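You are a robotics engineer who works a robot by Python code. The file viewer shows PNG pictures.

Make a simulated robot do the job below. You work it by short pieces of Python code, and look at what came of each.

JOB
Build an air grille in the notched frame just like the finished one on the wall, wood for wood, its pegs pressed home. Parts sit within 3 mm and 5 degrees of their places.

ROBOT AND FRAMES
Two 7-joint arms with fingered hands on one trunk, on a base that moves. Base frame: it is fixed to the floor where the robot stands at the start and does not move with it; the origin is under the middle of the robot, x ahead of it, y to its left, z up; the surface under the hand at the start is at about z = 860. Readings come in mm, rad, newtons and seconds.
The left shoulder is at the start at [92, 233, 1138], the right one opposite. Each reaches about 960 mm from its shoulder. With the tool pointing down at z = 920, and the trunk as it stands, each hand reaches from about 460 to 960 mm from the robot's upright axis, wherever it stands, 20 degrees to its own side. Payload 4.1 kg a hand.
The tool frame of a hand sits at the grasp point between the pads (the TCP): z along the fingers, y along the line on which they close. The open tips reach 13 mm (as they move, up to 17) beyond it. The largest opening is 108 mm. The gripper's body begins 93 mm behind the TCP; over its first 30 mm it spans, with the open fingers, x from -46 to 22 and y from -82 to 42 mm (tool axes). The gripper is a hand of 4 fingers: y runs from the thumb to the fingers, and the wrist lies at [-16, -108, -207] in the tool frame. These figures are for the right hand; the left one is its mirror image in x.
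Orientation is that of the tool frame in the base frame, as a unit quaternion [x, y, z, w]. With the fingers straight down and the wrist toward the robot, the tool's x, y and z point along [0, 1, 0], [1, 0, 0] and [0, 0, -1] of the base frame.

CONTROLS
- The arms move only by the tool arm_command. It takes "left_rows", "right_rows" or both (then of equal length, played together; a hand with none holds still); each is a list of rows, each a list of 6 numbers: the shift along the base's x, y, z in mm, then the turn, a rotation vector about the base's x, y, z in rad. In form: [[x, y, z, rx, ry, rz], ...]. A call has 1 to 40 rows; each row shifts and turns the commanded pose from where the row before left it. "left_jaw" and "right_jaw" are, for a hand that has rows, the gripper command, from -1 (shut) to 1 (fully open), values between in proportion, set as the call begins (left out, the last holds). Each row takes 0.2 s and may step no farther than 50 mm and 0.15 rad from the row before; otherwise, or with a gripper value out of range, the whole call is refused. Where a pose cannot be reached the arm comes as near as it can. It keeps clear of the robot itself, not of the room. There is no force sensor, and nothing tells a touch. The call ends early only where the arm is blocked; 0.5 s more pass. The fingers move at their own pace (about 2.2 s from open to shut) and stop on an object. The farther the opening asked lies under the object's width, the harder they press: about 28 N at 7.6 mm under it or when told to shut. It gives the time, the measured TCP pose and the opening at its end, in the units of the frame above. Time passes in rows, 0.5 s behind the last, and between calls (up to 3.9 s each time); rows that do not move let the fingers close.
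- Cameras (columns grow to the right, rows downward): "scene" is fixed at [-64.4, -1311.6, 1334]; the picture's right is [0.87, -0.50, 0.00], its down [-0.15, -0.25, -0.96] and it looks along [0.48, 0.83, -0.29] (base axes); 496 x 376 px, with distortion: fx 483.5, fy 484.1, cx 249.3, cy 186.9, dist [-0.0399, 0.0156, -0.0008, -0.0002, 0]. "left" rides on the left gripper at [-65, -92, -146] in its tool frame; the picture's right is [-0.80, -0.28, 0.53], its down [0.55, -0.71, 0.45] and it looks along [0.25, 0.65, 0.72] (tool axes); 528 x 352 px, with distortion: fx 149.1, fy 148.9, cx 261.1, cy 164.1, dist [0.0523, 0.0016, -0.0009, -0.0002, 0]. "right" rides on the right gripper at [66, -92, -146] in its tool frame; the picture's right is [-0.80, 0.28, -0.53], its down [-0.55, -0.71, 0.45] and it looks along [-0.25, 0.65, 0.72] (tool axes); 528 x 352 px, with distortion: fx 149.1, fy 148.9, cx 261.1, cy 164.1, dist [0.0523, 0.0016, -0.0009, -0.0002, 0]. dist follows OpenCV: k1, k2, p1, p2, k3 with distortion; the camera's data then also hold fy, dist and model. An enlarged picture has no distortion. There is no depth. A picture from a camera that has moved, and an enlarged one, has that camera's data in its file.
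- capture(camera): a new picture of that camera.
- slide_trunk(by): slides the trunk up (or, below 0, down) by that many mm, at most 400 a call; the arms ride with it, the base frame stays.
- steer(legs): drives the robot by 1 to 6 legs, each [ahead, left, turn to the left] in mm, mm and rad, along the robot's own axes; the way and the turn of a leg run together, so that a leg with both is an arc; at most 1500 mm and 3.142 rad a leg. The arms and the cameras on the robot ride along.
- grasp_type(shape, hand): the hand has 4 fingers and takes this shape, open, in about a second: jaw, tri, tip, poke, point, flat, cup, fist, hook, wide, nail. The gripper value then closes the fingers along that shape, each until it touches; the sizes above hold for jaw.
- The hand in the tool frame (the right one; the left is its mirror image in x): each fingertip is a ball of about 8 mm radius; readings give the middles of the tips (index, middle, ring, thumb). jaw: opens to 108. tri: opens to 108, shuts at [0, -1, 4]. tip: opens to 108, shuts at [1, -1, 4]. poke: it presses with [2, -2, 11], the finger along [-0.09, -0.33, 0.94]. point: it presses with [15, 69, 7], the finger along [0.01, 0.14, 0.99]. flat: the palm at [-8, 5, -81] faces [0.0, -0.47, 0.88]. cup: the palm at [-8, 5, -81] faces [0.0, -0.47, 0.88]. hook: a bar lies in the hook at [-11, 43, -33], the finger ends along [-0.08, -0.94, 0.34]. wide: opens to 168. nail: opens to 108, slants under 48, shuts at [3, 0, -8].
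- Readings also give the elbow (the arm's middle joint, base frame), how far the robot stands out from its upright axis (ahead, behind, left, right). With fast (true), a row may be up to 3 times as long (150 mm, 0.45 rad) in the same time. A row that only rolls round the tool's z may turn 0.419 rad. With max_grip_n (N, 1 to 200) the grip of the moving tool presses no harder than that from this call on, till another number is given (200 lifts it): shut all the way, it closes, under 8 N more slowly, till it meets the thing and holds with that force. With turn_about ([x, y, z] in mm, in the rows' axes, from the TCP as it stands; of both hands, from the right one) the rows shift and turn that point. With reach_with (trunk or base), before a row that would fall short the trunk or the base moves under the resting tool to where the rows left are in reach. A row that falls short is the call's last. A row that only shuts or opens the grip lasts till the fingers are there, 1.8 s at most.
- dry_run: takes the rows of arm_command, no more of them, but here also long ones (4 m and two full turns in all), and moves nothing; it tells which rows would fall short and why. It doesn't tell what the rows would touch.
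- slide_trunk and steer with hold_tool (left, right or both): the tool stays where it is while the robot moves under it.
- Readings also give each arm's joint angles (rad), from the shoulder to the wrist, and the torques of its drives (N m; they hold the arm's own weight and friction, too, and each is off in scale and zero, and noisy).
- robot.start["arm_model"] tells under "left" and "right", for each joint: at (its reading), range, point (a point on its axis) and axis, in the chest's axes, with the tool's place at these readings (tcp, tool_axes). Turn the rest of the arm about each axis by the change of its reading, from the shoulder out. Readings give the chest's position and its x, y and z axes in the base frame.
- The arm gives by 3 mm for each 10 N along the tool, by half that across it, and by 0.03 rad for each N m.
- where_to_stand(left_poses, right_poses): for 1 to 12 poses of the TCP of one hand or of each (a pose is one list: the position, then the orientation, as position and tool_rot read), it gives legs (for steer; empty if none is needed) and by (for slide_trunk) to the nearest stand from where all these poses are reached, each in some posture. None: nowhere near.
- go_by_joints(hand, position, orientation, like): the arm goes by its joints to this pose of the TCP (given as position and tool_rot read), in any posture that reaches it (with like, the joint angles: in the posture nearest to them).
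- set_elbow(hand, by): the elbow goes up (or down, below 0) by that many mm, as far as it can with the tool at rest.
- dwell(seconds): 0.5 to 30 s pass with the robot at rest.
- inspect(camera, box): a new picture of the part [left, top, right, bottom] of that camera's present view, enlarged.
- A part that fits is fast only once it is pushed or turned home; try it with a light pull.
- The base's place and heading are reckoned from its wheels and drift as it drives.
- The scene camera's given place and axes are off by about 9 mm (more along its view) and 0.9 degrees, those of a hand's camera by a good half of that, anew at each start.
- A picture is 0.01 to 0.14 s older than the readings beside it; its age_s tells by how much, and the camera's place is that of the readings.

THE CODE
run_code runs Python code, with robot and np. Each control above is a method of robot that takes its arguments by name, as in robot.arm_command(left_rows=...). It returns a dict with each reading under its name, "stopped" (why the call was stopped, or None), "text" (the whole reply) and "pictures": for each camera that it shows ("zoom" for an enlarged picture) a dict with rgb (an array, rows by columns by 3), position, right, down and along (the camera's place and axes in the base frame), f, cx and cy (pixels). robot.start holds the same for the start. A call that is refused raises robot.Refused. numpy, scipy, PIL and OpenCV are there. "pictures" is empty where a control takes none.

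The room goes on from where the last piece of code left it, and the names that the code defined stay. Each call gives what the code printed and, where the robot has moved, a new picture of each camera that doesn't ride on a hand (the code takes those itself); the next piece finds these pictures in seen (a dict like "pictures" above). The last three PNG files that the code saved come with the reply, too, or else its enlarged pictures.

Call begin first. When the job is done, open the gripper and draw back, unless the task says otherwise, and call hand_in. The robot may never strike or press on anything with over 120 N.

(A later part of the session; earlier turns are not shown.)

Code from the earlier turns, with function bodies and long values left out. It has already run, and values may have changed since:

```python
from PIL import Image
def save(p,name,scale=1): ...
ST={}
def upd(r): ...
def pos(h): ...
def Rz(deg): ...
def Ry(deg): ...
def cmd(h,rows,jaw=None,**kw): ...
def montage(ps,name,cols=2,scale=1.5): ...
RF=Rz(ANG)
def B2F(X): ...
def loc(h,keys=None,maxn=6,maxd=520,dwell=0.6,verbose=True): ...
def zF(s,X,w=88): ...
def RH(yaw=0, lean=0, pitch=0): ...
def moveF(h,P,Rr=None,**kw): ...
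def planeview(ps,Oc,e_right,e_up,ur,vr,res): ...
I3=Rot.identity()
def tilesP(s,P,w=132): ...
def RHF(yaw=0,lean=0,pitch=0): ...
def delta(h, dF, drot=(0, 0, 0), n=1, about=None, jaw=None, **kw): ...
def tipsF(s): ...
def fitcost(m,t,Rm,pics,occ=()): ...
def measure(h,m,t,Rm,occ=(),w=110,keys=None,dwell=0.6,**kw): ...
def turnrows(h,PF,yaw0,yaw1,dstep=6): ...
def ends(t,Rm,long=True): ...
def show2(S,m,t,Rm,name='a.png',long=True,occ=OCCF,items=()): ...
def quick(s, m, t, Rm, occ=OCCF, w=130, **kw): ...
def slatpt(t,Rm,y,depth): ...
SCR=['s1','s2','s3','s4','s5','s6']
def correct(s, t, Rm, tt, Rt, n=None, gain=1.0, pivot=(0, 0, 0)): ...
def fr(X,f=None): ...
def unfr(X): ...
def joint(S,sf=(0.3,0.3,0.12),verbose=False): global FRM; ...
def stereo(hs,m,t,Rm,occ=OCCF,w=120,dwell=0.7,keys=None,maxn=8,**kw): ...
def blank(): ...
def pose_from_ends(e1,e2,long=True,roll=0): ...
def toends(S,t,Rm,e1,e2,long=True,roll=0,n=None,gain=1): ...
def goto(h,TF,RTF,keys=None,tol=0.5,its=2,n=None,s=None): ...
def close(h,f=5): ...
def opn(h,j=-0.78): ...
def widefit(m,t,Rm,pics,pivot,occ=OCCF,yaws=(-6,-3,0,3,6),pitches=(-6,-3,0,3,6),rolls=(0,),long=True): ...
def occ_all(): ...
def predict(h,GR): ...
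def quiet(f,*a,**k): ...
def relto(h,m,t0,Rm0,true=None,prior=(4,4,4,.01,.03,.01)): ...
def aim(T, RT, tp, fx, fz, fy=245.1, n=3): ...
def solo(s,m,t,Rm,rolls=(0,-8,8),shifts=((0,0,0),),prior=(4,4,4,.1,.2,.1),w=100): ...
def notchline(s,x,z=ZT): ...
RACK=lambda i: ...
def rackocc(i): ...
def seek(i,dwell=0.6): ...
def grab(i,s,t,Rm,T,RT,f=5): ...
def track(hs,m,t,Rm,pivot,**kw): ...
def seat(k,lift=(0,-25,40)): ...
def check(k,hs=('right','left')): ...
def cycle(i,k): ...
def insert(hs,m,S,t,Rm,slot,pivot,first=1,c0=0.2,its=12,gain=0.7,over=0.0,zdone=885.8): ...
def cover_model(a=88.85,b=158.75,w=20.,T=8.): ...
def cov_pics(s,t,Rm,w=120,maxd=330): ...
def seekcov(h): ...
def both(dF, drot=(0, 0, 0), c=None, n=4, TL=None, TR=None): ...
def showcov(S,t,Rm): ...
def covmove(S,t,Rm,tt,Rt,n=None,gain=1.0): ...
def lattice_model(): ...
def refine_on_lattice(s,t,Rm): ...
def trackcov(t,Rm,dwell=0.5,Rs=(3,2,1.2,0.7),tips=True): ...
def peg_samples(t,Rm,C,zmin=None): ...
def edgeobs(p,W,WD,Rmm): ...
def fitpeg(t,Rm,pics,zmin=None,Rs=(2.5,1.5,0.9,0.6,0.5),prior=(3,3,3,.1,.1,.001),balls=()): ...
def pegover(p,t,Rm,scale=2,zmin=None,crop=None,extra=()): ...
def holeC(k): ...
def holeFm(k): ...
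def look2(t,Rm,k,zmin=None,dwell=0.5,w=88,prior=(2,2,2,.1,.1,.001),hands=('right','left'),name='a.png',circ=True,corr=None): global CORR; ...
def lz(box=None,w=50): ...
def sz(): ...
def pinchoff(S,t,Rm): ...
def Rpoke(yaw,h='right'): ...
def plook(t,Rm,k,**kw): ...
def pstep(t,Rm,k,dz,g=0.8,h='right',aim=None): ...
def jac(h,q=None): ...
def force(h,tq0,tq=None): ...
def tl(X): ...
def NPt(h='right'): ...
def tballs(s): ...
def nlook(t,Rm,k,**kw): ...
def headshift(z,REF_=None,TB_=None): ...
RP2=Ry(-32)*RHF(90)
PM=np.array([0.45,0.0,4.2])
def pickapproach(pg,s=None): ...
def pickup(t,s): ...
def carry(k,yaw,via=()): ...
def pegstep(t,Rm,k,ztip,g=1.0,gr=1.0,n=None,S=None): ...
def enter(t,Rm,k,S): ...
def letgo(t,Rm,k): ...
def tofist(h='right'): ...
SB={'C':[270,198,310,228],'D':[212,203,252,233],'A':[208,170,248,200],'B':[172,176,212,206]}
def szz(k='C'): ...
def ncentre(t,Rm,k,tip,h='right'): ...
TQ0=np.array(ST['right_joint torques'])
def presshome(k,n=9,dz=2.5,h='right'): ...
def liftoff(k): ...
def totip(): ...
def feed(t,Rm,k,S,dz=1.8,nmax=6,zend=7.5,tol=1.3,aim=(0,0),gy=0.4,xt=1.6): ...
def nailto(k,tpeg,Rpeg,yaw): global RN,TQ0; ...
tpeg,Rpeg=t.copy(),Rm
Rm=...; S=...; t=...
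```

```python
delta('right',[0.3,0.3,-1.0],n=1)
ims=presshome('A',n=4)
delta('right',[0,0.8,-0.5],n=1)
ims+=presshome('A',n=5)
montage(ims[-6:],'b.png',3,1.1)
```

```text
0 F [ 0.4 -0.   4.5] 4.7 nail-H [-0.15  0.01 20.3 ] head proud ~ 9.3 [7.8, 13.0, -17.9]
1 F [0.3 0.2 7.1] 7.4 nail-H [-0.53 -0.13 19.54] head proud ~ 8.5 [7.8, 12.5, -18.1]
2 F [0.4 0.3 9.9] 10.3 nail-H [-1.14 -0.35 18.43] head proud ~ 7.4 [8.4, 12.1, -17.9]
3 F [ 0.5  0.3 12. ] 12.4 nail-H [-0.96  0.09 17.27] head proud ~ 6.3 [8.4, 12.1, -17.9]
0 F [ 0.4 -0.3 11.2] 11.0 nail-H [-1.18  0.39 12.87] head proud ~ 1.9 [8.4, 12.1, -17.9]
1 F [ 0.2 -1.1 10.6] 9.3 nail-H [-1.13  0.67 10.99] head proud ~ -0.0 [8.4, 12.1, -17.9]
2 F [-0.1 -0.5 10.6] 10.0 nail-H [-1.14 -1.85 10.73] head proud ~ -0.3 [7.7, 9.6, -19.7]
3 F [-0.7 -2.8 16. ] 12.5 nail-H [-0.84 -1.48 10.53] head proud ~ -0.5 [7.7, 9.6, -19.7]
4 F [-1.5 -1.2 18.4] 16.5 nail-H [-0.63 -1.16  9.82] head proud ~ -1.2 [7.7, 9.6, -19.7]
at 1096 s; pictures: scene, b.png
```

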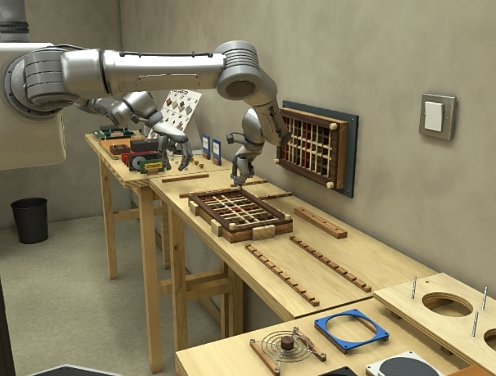

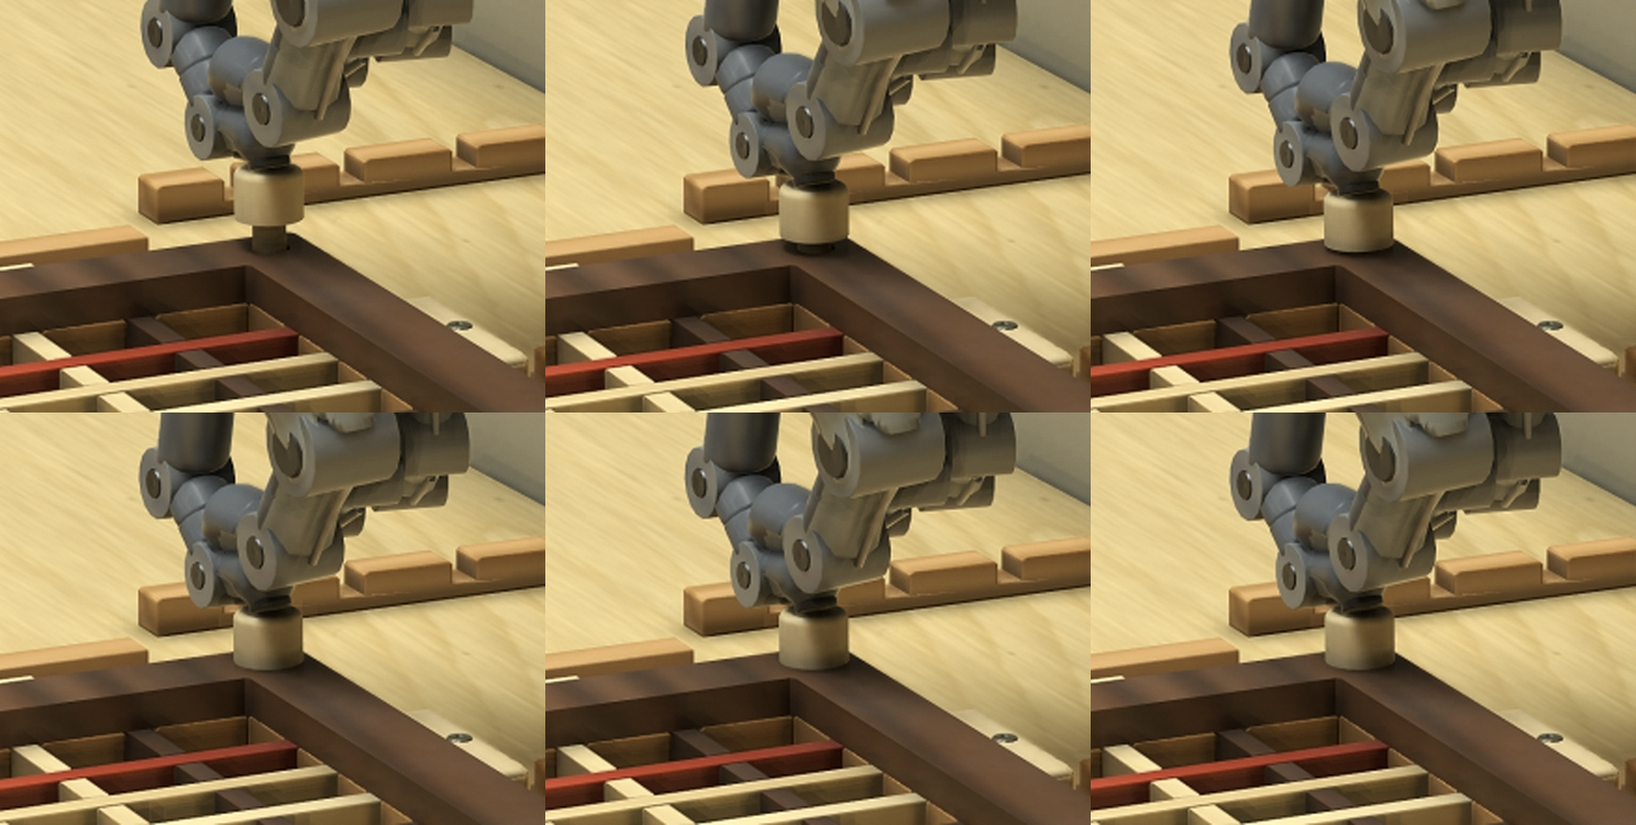

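```python
liftoff('A');totip()
montage([szz(k) for k in 'BADC'],'b.png',2,1.3)
def pulltest(k,yaw,via=()):
    R_=Rz(yaw)*RP2;H=holeC(k);pg=H+[0,0,-0.2]
    for v in via:
        if moveF('right',v[0],RF*Rz(v[1])*RP2,step=25,rstep=0.1,verbose=False) is None: return
    if moveF('right',pg+[0,0,45]-R_.apply(PM),RF*R_,step=25,rstep=0.1,verbose=False) is None: return
    s=goto('right',pg+[0,0,26]-R_.apply(PM),R_,keys=SCR,its=1)
    p=zF(s,pg+[0,0,5],70);t,Rm,sc,n=fitpeg(pg.copy(),I3,[p],zmin=896.5,prior=(2,2,0.03,.005,.005,.001),balls=tballs(s));print(k,'peg-H',t-H,sc,n)
    s=goto('right',t+[0,0,13]-R_.apply(PM),R_,keys=SCR,its=1,s=s)
    s=goto('right',t+[0,0,9.0]-R_.apply(PM),R_,keys=SCR,its=2,s=s)
    close('right',4);upd(robot.dwell(seconds=0.5));z0=szz(k);tq=np.array(ST['right_joint torques']);out=[z0]
    p0=B2F(pos('right'))
    for i in range(2):
        delta('right',[0,0,1.8],n=3);upd(robot.dwell(seconds=0.5));print('   pull',force('right',tq),B2F(pos('right'))-p0,ST['right_finger_gap'])
    out.append(szz(k))
    opn('right',-0.58);delta('right',[0,0,14],n=3);delta('right',[0,0,30],n=2);out.append(szz(k))
    return out
o=pulltest('A',30);montage(o,'a.png',3,1.2)
```

```text
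t=1098.4 head-H [-0.19 -0.08 -0.47] tilt [-0.02 -1.51] tip-H [  0.44  -0.09 -24.46] [0.54, 0.67] [74, 73] gap 0.0 rel [ 8.18 18.42 33.41] TCP [ 85.23 135.44 932.57]
[[-0.1, 18.3, 4.8], [-9.8, -3.3, -50.5], [-26.6, -6.5, -60.5], [-1.6, -19.9, 2.5]]
  goto right [ 76.89 147.57 927.83] err [ 0.17 -0.19  1.23] [ 0.26 -0.05  0.09] s1s6 elbow z 1206.9
A peg-H [ 0.54  0.9  -0.19] [0.74] [74]
  goto right [ 76.87 149.43 913.22] err [-0.38  0.77 -0.39] [-0.29 -0.15  0.17] s1s6 elbow z 1199.7
  goto right [ 77.44 148.29 909.78] err [ 0.19 -0.36  0.17] [ 0.21 -0.   -0.07] s1s6 elbow z 1196.9
  closed 12.8 [[0.9, 14.6, 3.5], [-9.9, -2.8, -59.1], [-26.9, -5.8, -67.3], [-0.4, -12.4, 3.2]]
   pull (array([ 0.02, -0.15, -1.27]), np.float64(-1.361390396692026)) [-0.19 -0.12  0.5 ] 12.8
   pull (array([-0.4 ,  0.19,  2.98]), np.float64(2.782522128933851)) [1.59 1.43 5.8 ] 11.7
  opened 22.5 [[0.0, 19.5, 3.8], [-8.5, -4.2, -52.3], [-26.9, -8.4, -58.9], [-0.7, -19.8, 3.3]]
at 1120 s; pictures: scene, c.png, b.png, a.png
```

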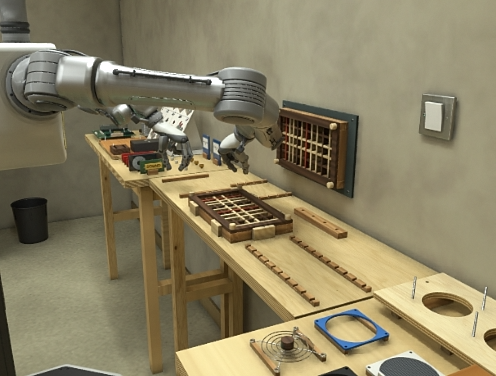

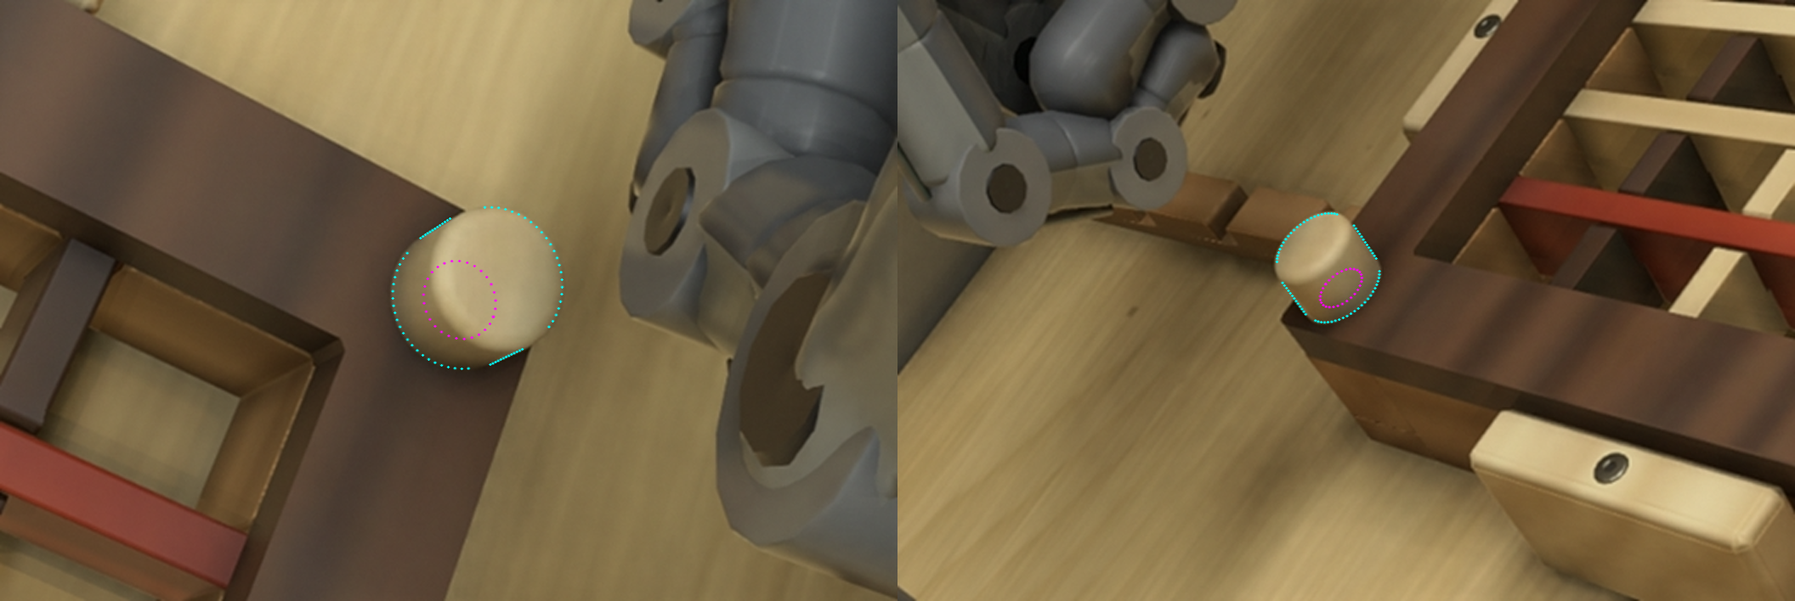

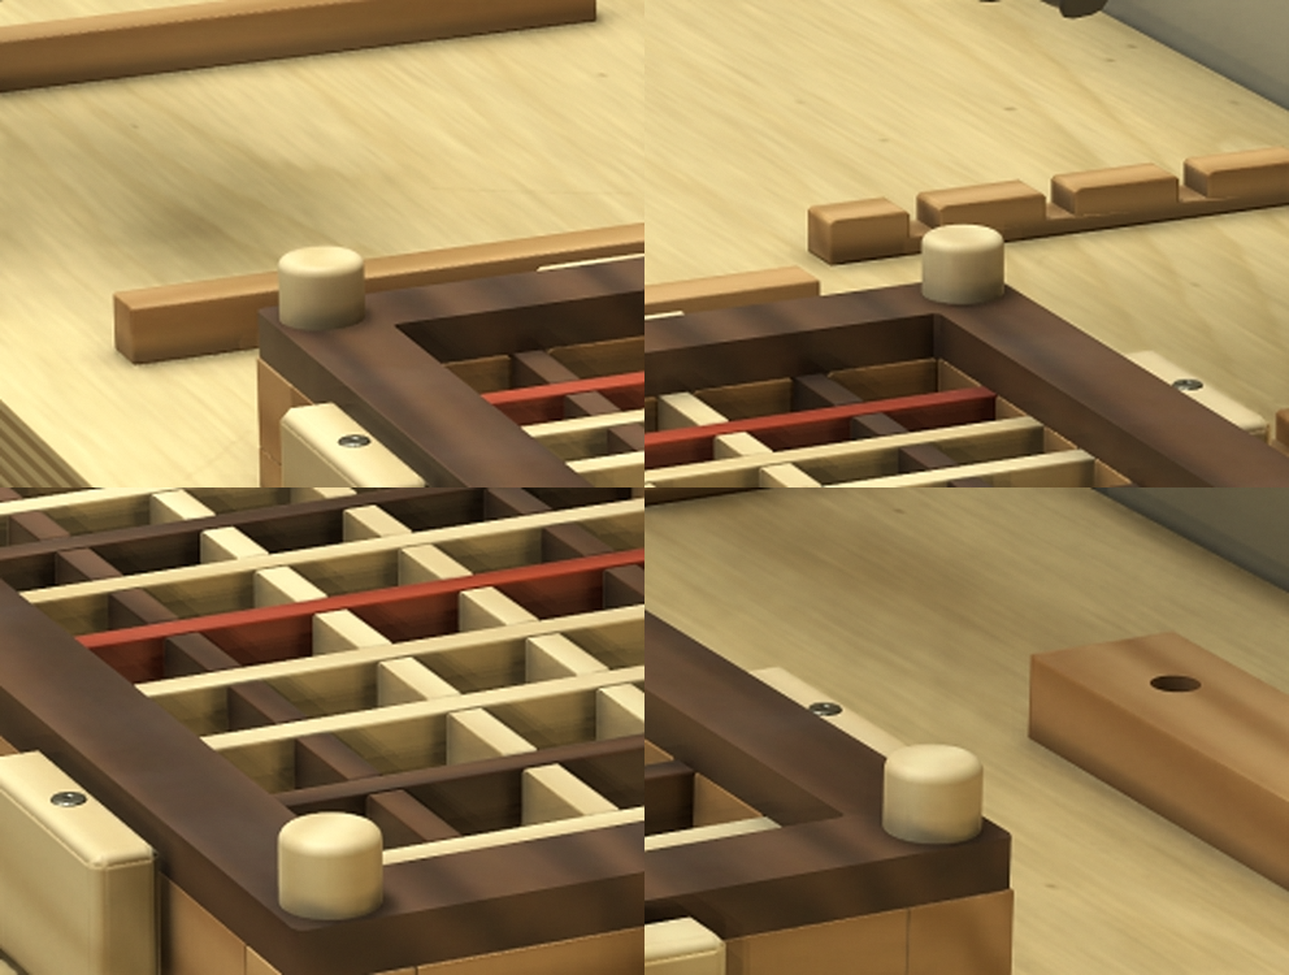

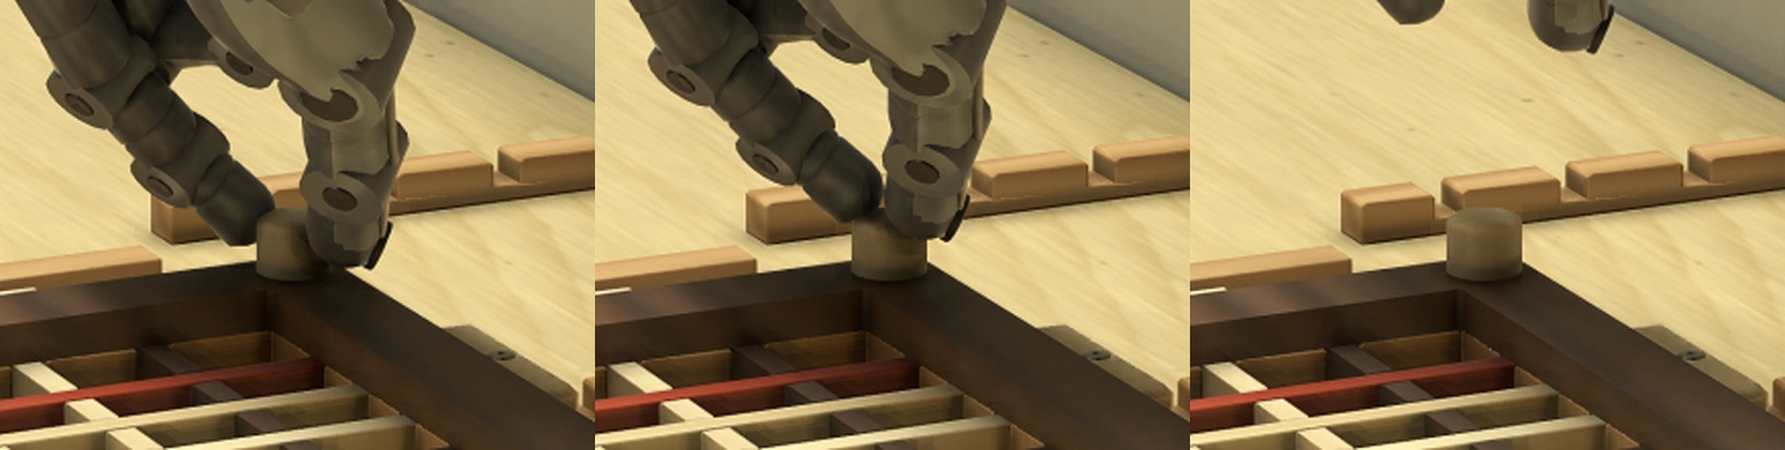

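```python
moveF('left',[-30,380,1030],RH(-45),step=30)
o=pulltest('B',50,via=[([10,140,965],42)])
o+=pulltest('D',20,via=[([-75,0,965],38)])
o+=pulltest('C',0,via=[([0,-150,965],10)])
montage(o,'a.png',3,1.0)
```

```text
left at [ 551.2  196.1 1028. ] err [-0.51 -1.4  -2.  ] rot err deg [-0.15  0.07  0.11] gap 22.1
  goto right [-81.13 147.73 925.04] err [-0.54  1.16 -1.56] [ 0.34  0.   -0.04] s5s6 elbow z 1211.0
B peg-H [ 0.15  0.61 -0.19] [0.7] [74]
  goto right [-80.39 147.67 913.42] err [ 0.06  0.49 -0.18] [-0.12  0.18 -0.09] s5s6 elbow z 1204.1
  goto right [-80.59 147.64 909.58] err [-0.14  0.46 -0.02] [-0.12  0.16 -0.14] s5s6 elbow z 1202.5
  closed 10.7 [[0.9, 13.8, 4.9], [-8.3, -3.9, -58.0], [-26.7, -5.5, -66.7], [-0.6, -14.1, 3.4]]
   pull (array([-0.96,  0.84, -2.25]), np.float64(-1.9080207150729522)) [-0.59  1.16  0.9 ] 10.5
   pull (array([-0.06,  0.41,  1.1 ]), np.float64(1.4488814025474113)) [-1.82  1.46  3.9 ] 9.6
  opened 23.8 [[0.8, 18.1, 4.4], [-9.2, -3.2, -50.8], [-26.5, -7.6, -59.4], [-1.4, -19.9, 3.5]]
  goto right [ -80.9  -151.12  926.89] err [-1.06 -1.02  0.29] [-0.25 -0.11 -0.22] s3s4s5 elbow z 1282.0
D peg-H [ 0.16  0.76 -0.19] [0.71] [68]
  goto right [ -79.83 -149.7   913.97] err [-0.14 -0.36  0.35] [0.02 0.45 0.23] s3s4s5 elbow z 1278.7
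  goto right [ -79.44 -149.38  909.61] err [ 0.25 -0.04  0.  ] [ 0.29 -0.13  0.25] s3s4s5 elbow z 1273.3
  closed 13.2 [[0.8, 13.7, 3.5], [-9.2, -3.8, -57.4], [-26.9, -6.7, -67.1], [-0.1, -13.7, 3.0]]
   pull (array([-0.56,  0.48, -1.05]), np.float64(-0.7483164113241696)) [ 1.25 -1.81  0.9 ] 13.1
   pull (array([-1.55, -1.02,  2.65]), np.float64(1.6218633376834037)) [0.5  0.04 3.5 ] 10.6
  opened 22.9 [[1.0, 19.2, 4.2], [-9.9, -4.5, -51.0], [-27.0, -8.4, -60.0], [-1.6, -20.2, 3.6]]
  goto right [  77.45 -149.13  926.17] err [-0.31 -0.34 -0.43] [ 0.21  0.03 -0.21] s3s4s2s1 elbow z 1250.3
C peg-H [ 0.32 -0.01 -0.19] [0.81] [74]
  goto right [  77.79 -148.59  913.39] err [-0.3   0.2  -0.21] [-0.19  0.23  0.3 ] s3s1 elbow z 1240.0
  goto right [  77.58 -148.34  910.1 ] err [-0.5   0.46  0.49] [-0.   -0.29 -0.32] s3 elbow z 1237.7
  closed 10.9 [[1.0, 12.7, 4.9], [-10.0, -4.1, -58.4], [-27.4, -6.7, -66.6], [0.0, -13.8, 2.8]]
   pull (array([1.04, 0.65, 1.66]), np.float64(3.0173070245351745)) [1.03 0.89 2.  ] 10.5
   pull (array([1.18, 1.7 , 3.84]), np.float64(5.209071941054363)) [-1.65 -0.64  4.1 ] 9.0
  opened 24.6 [[-0.5, 19.5, 4.3], [-8.8, -4.4, -50.5], [-26.4, -8.0, -60.6], [-1.3, -20.5, 3.5]]
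at 1173 s; pictures: scene, a.png
```

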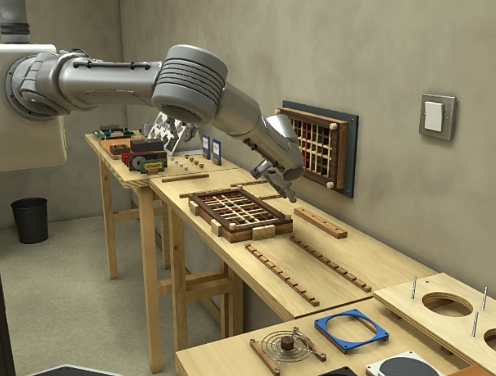

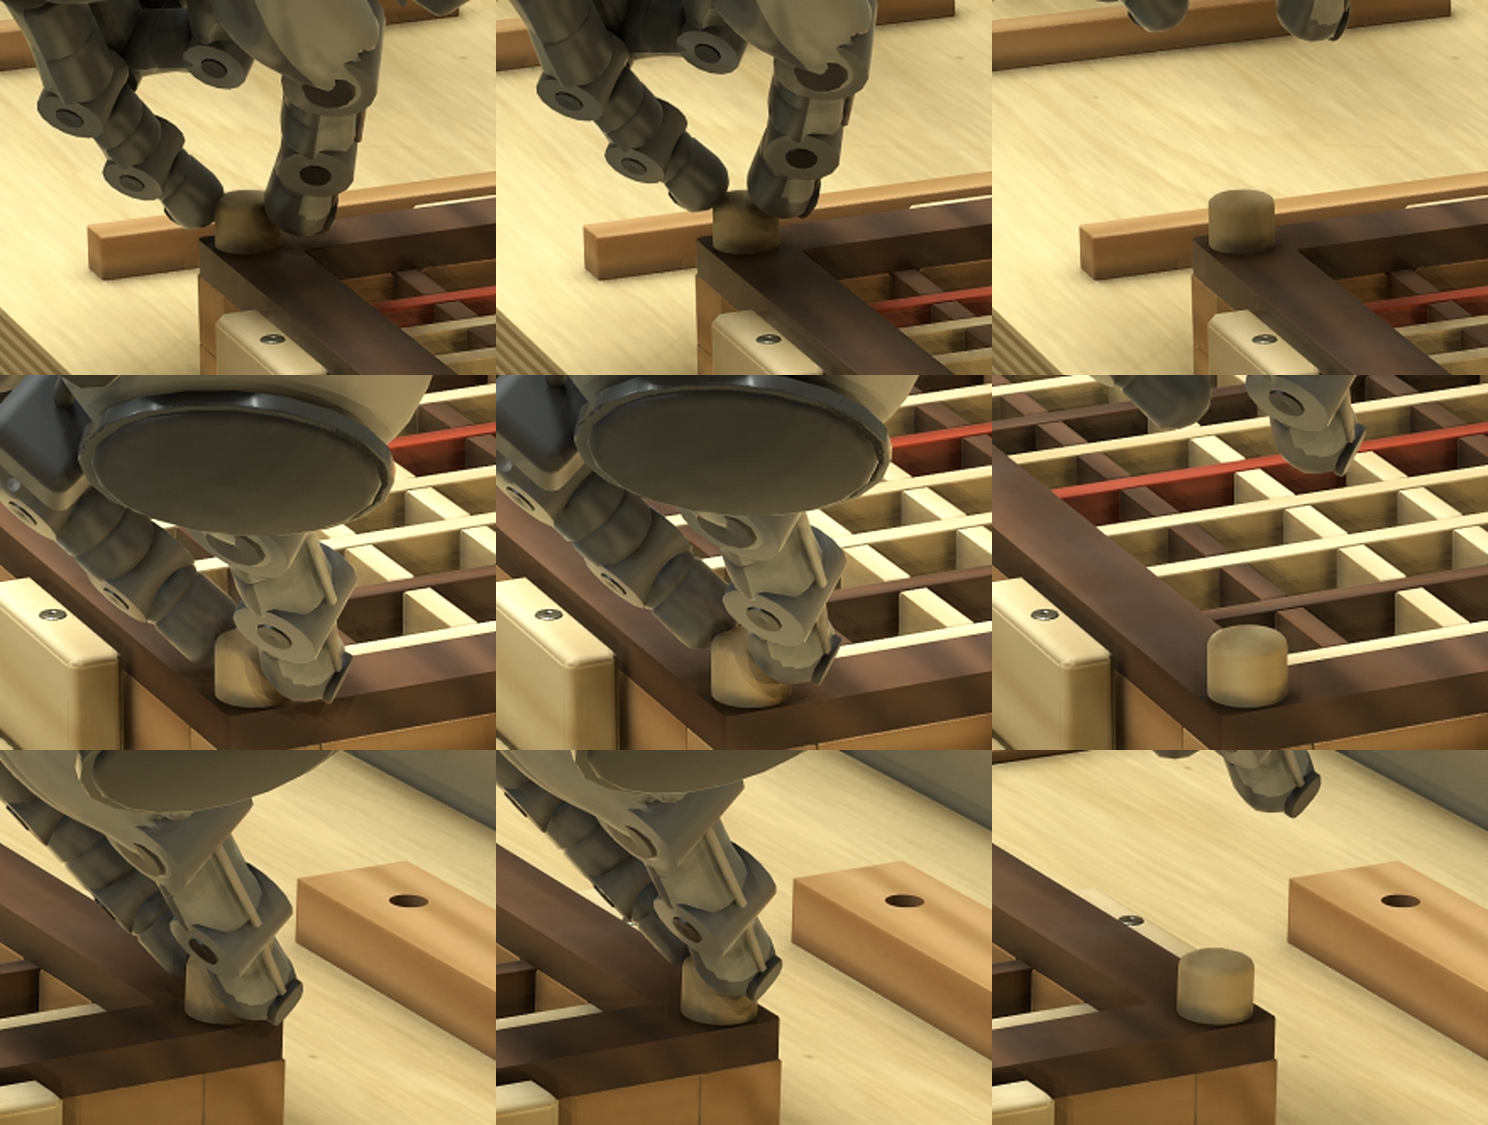

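```python
moveF('right',[20,-230,1010],RF*Rz(0)*Ry(-20)*RHF(90),step=30,rstep=0.1)
moveF('right',[-40,-330,1050],RH(75),step=30,rstep=0.1)
moveF('left',[-40,150,1050],RH(-40),step=30)
moveF('left',[-40,110,1010],RH(-35),step=30)
s=loc('left',keys=SCR);save(s['F'],'c.png',2)
g=np.array([[x,y,890] for x in np.linspace(-95,95,7) for y in np.linspace(-165,165,11)]);T1=tilesP(s,g,132)
g2=np.array([[220,y,z] for z in np.linspace(955,1145,7) for y in np.linspace(-165,165,11)]);T2=tilesP(s,g2,132)
a=planeview(T1,np.array([0,0,888.35]),np.array([0,-1,0]),np.array([1,0,0]),(-180,180),(-105,105),0.4)
b=planeview(T2,np.array([222.5,0,1050]),np.array([0,-1,0]),np.array([0,0,1]),(-180,180),(-105,105),0.4)
montage([b,a],'a.png',1,1.0)
```

```text
right at [ 550.6 -415.5 1008.6] err [-1.87 -0.96 -1.4 ] rot err deg [-0.05  0.06  0.3 ] gap 24.6
right at [ 486.1 -511.2 1051.3] err [ 1.48 -1.81  1.3 ] rot err deg [-0.25 -0.07  0.03] gap 24.6
left at [ 523.2  -31.5 1048.8] err [-0.04 -0.55 -1.2 ] rot err deg [ 0.24 -0.27 -0.1 ] gap 22.1
left at [ 521.2  -70.5 1011.5] err [1.18 0.32 1.5 ] rot err deg [-0.1   0.21  0.03] gap 22.1
loc left ['s5', 's6', 's4', 's3', 's2'] d [ 0.95 -0.81 -0.84] [ 0.06  0.12 -0.06] res px [0.03 0.04 0.1  0.01 0.16]
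at 1181 s; pictures: scene, c.png, a.png
```

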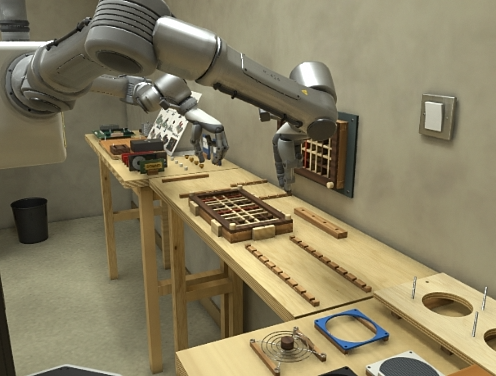

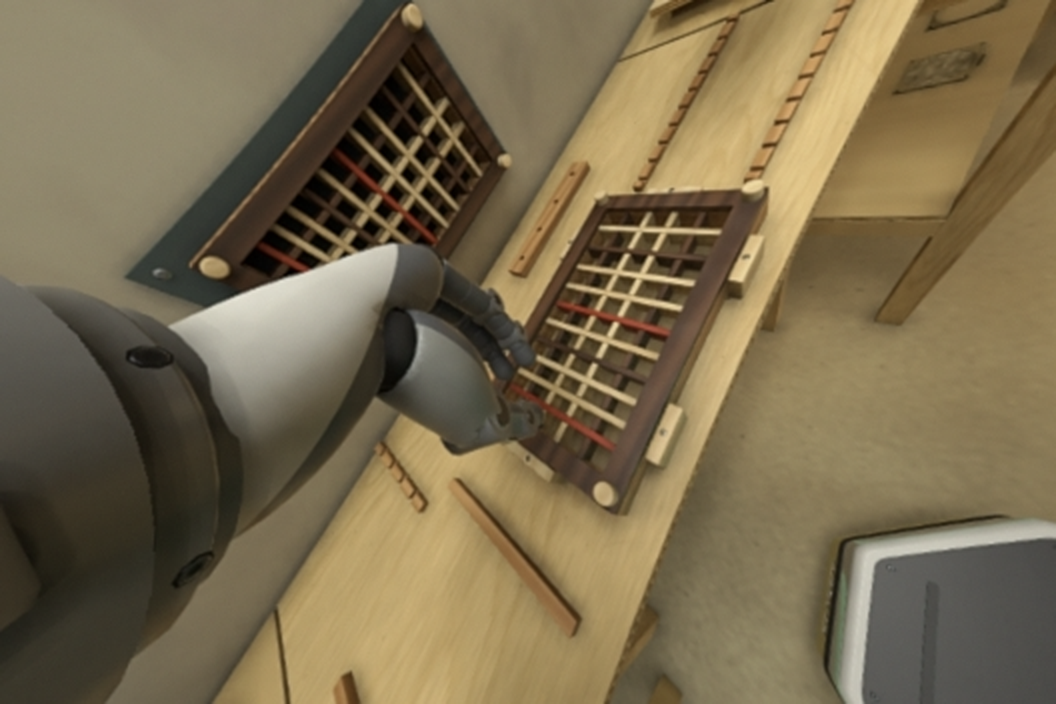

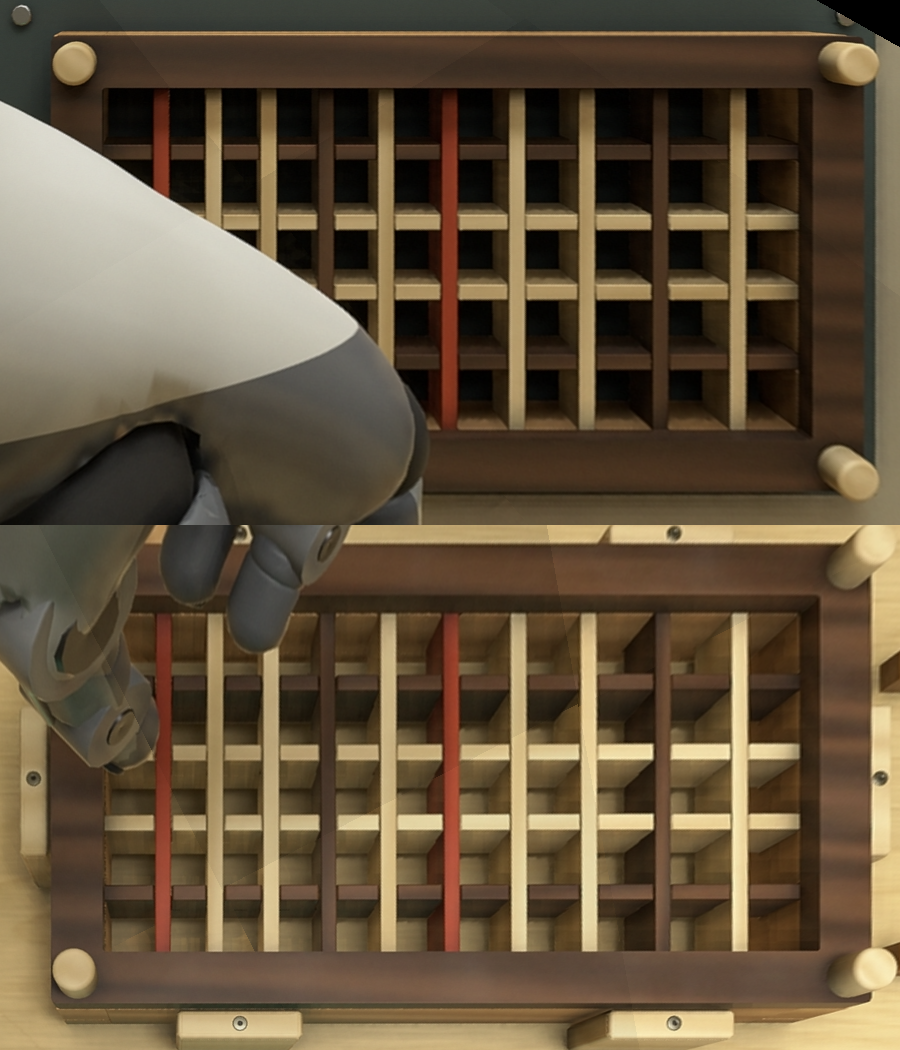

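```python
moveF('left',[-40,340,1060],RH(-45),step=35)
upd(robot.grasp_type(shape='jaw',hand='left'));upd(robot.grasp_type(shape='jaw',hand='right'))
moveF('right',[-70,-380,1100],RH(70),step=30,rstep=0.1,jaw=1)
cmd('left',[[0]*6],jaw=1);upd(robot.dwell(seconds=3))
print(ST['left_finger_gap'],ST['right_finger_gap'],B2F(pos('left')),B2F(pos('right')))
now=robot.capture(camera='scene')['pictures']['scene'];st=robot.start['pictures']['scene']
montage([st,now],'a.png',2,1.9)
z=robot.inspect(camera='scene',box=[165,165,315,255])['pictures']['zoom'];save(z,'b.png',2)
montage([szz(k) for k in 'BADC'],'c.png',2,1.1)
```

```text
left at [ 537.6  158.5 1061.3] err [-0.92  0.06  1.3 ] rot err deg [-0.18 -0.19 -0.15] gap 22.1
right at [ 449.6 -557.4 1097.6] err [-1.1  -0.58 -2.4 ] rot err deg [-0.07 -0.34  0.02] gap 103.9
103.1 103.9 [ -41.75  340.32 1061.8 ] [ -70.72 -381.05 1098.1 ]
at 1190 s; pictures: scene, a.png, b.png, c.png
```

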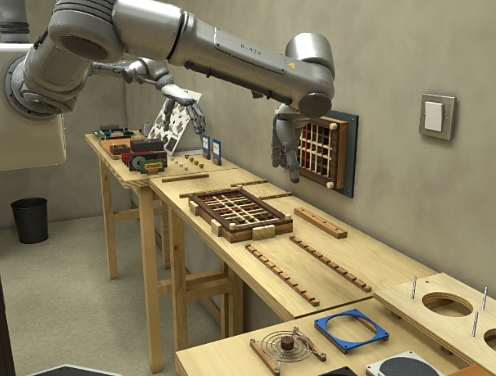

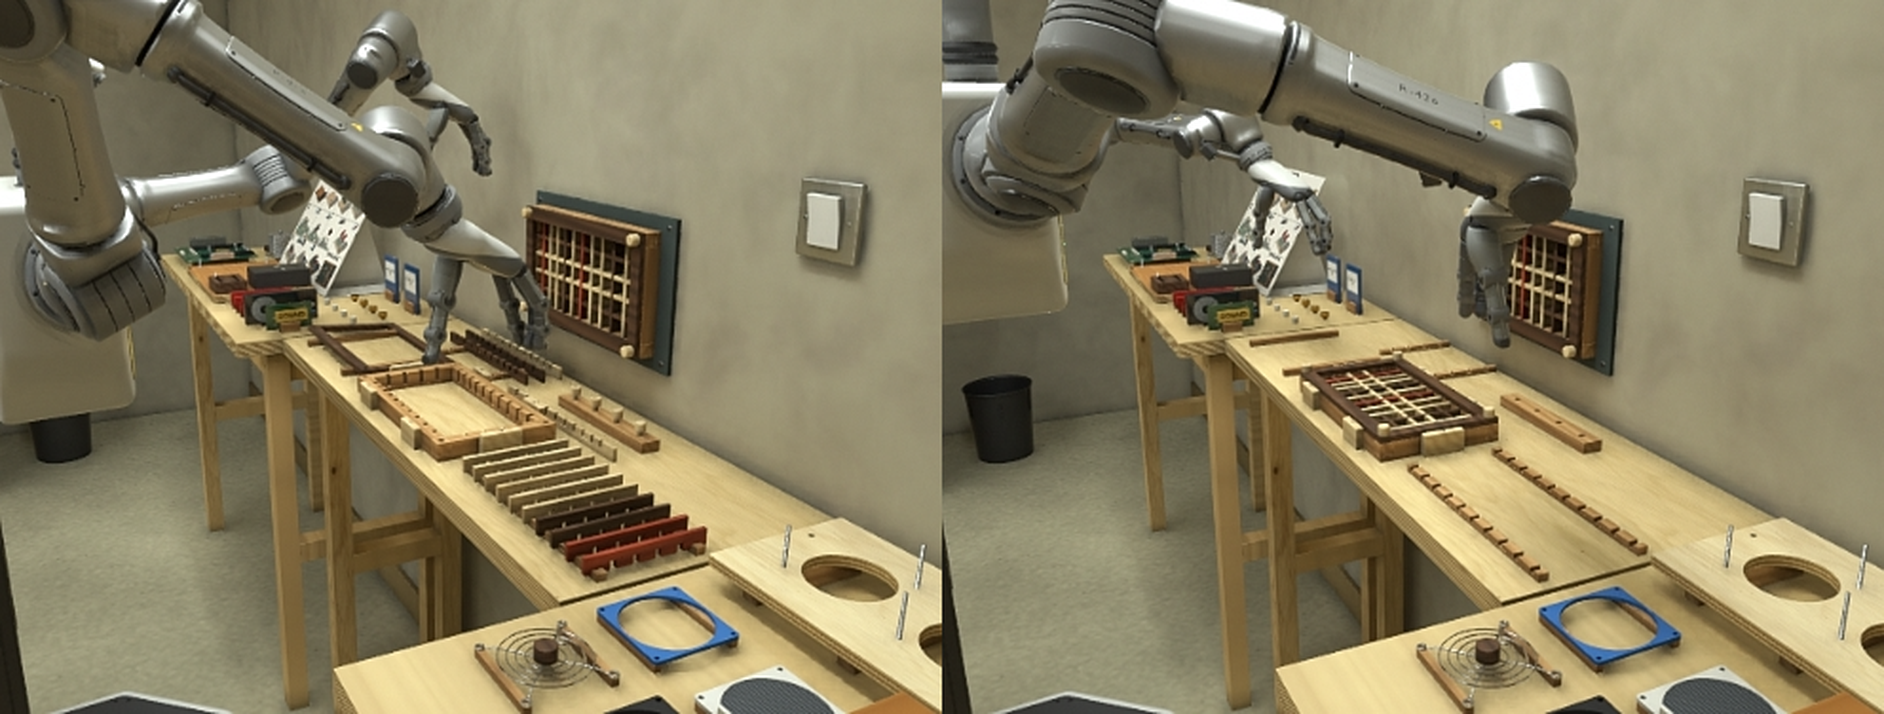

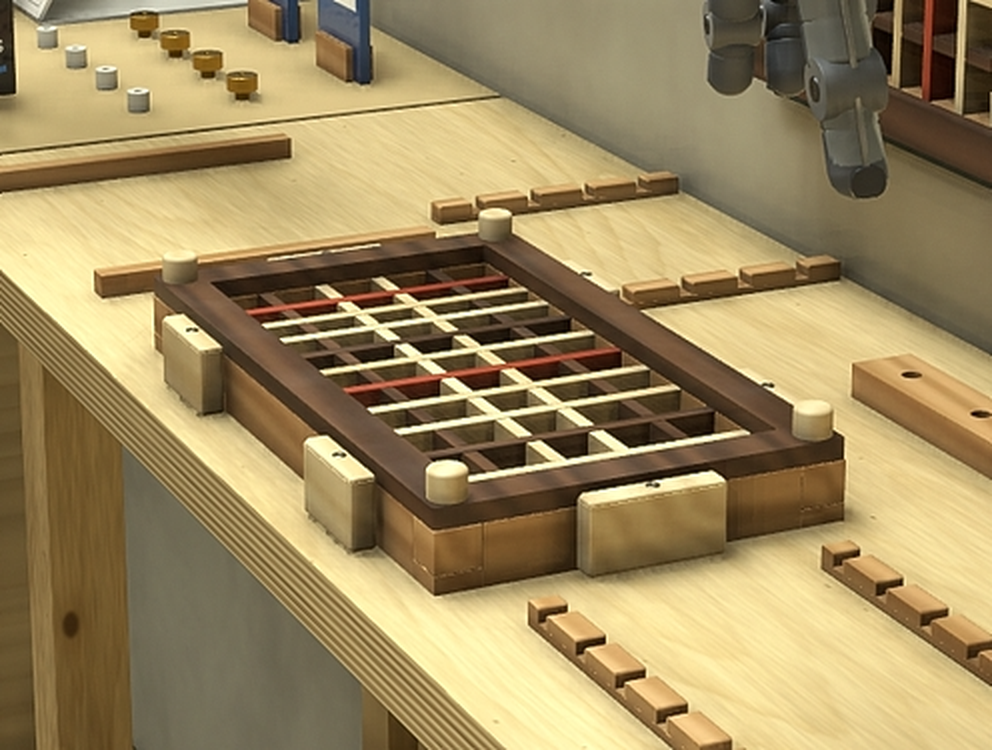

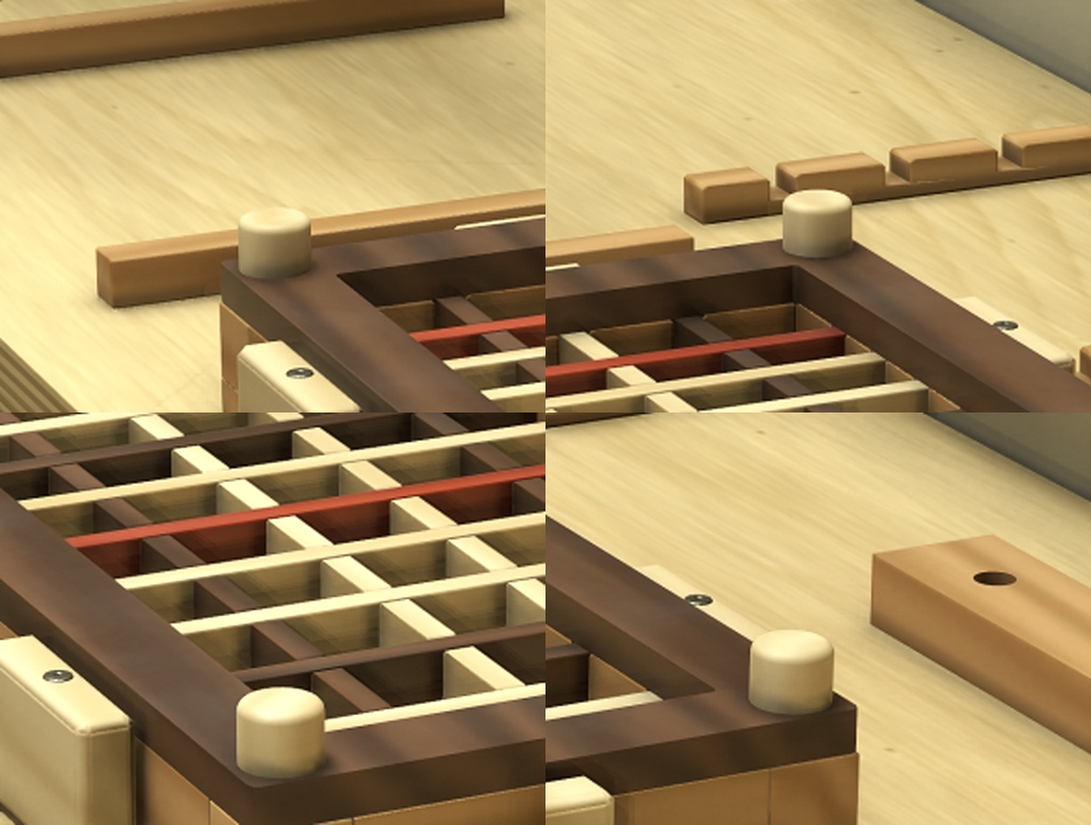

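Request:
hand_in()

```text
Handed in.
```

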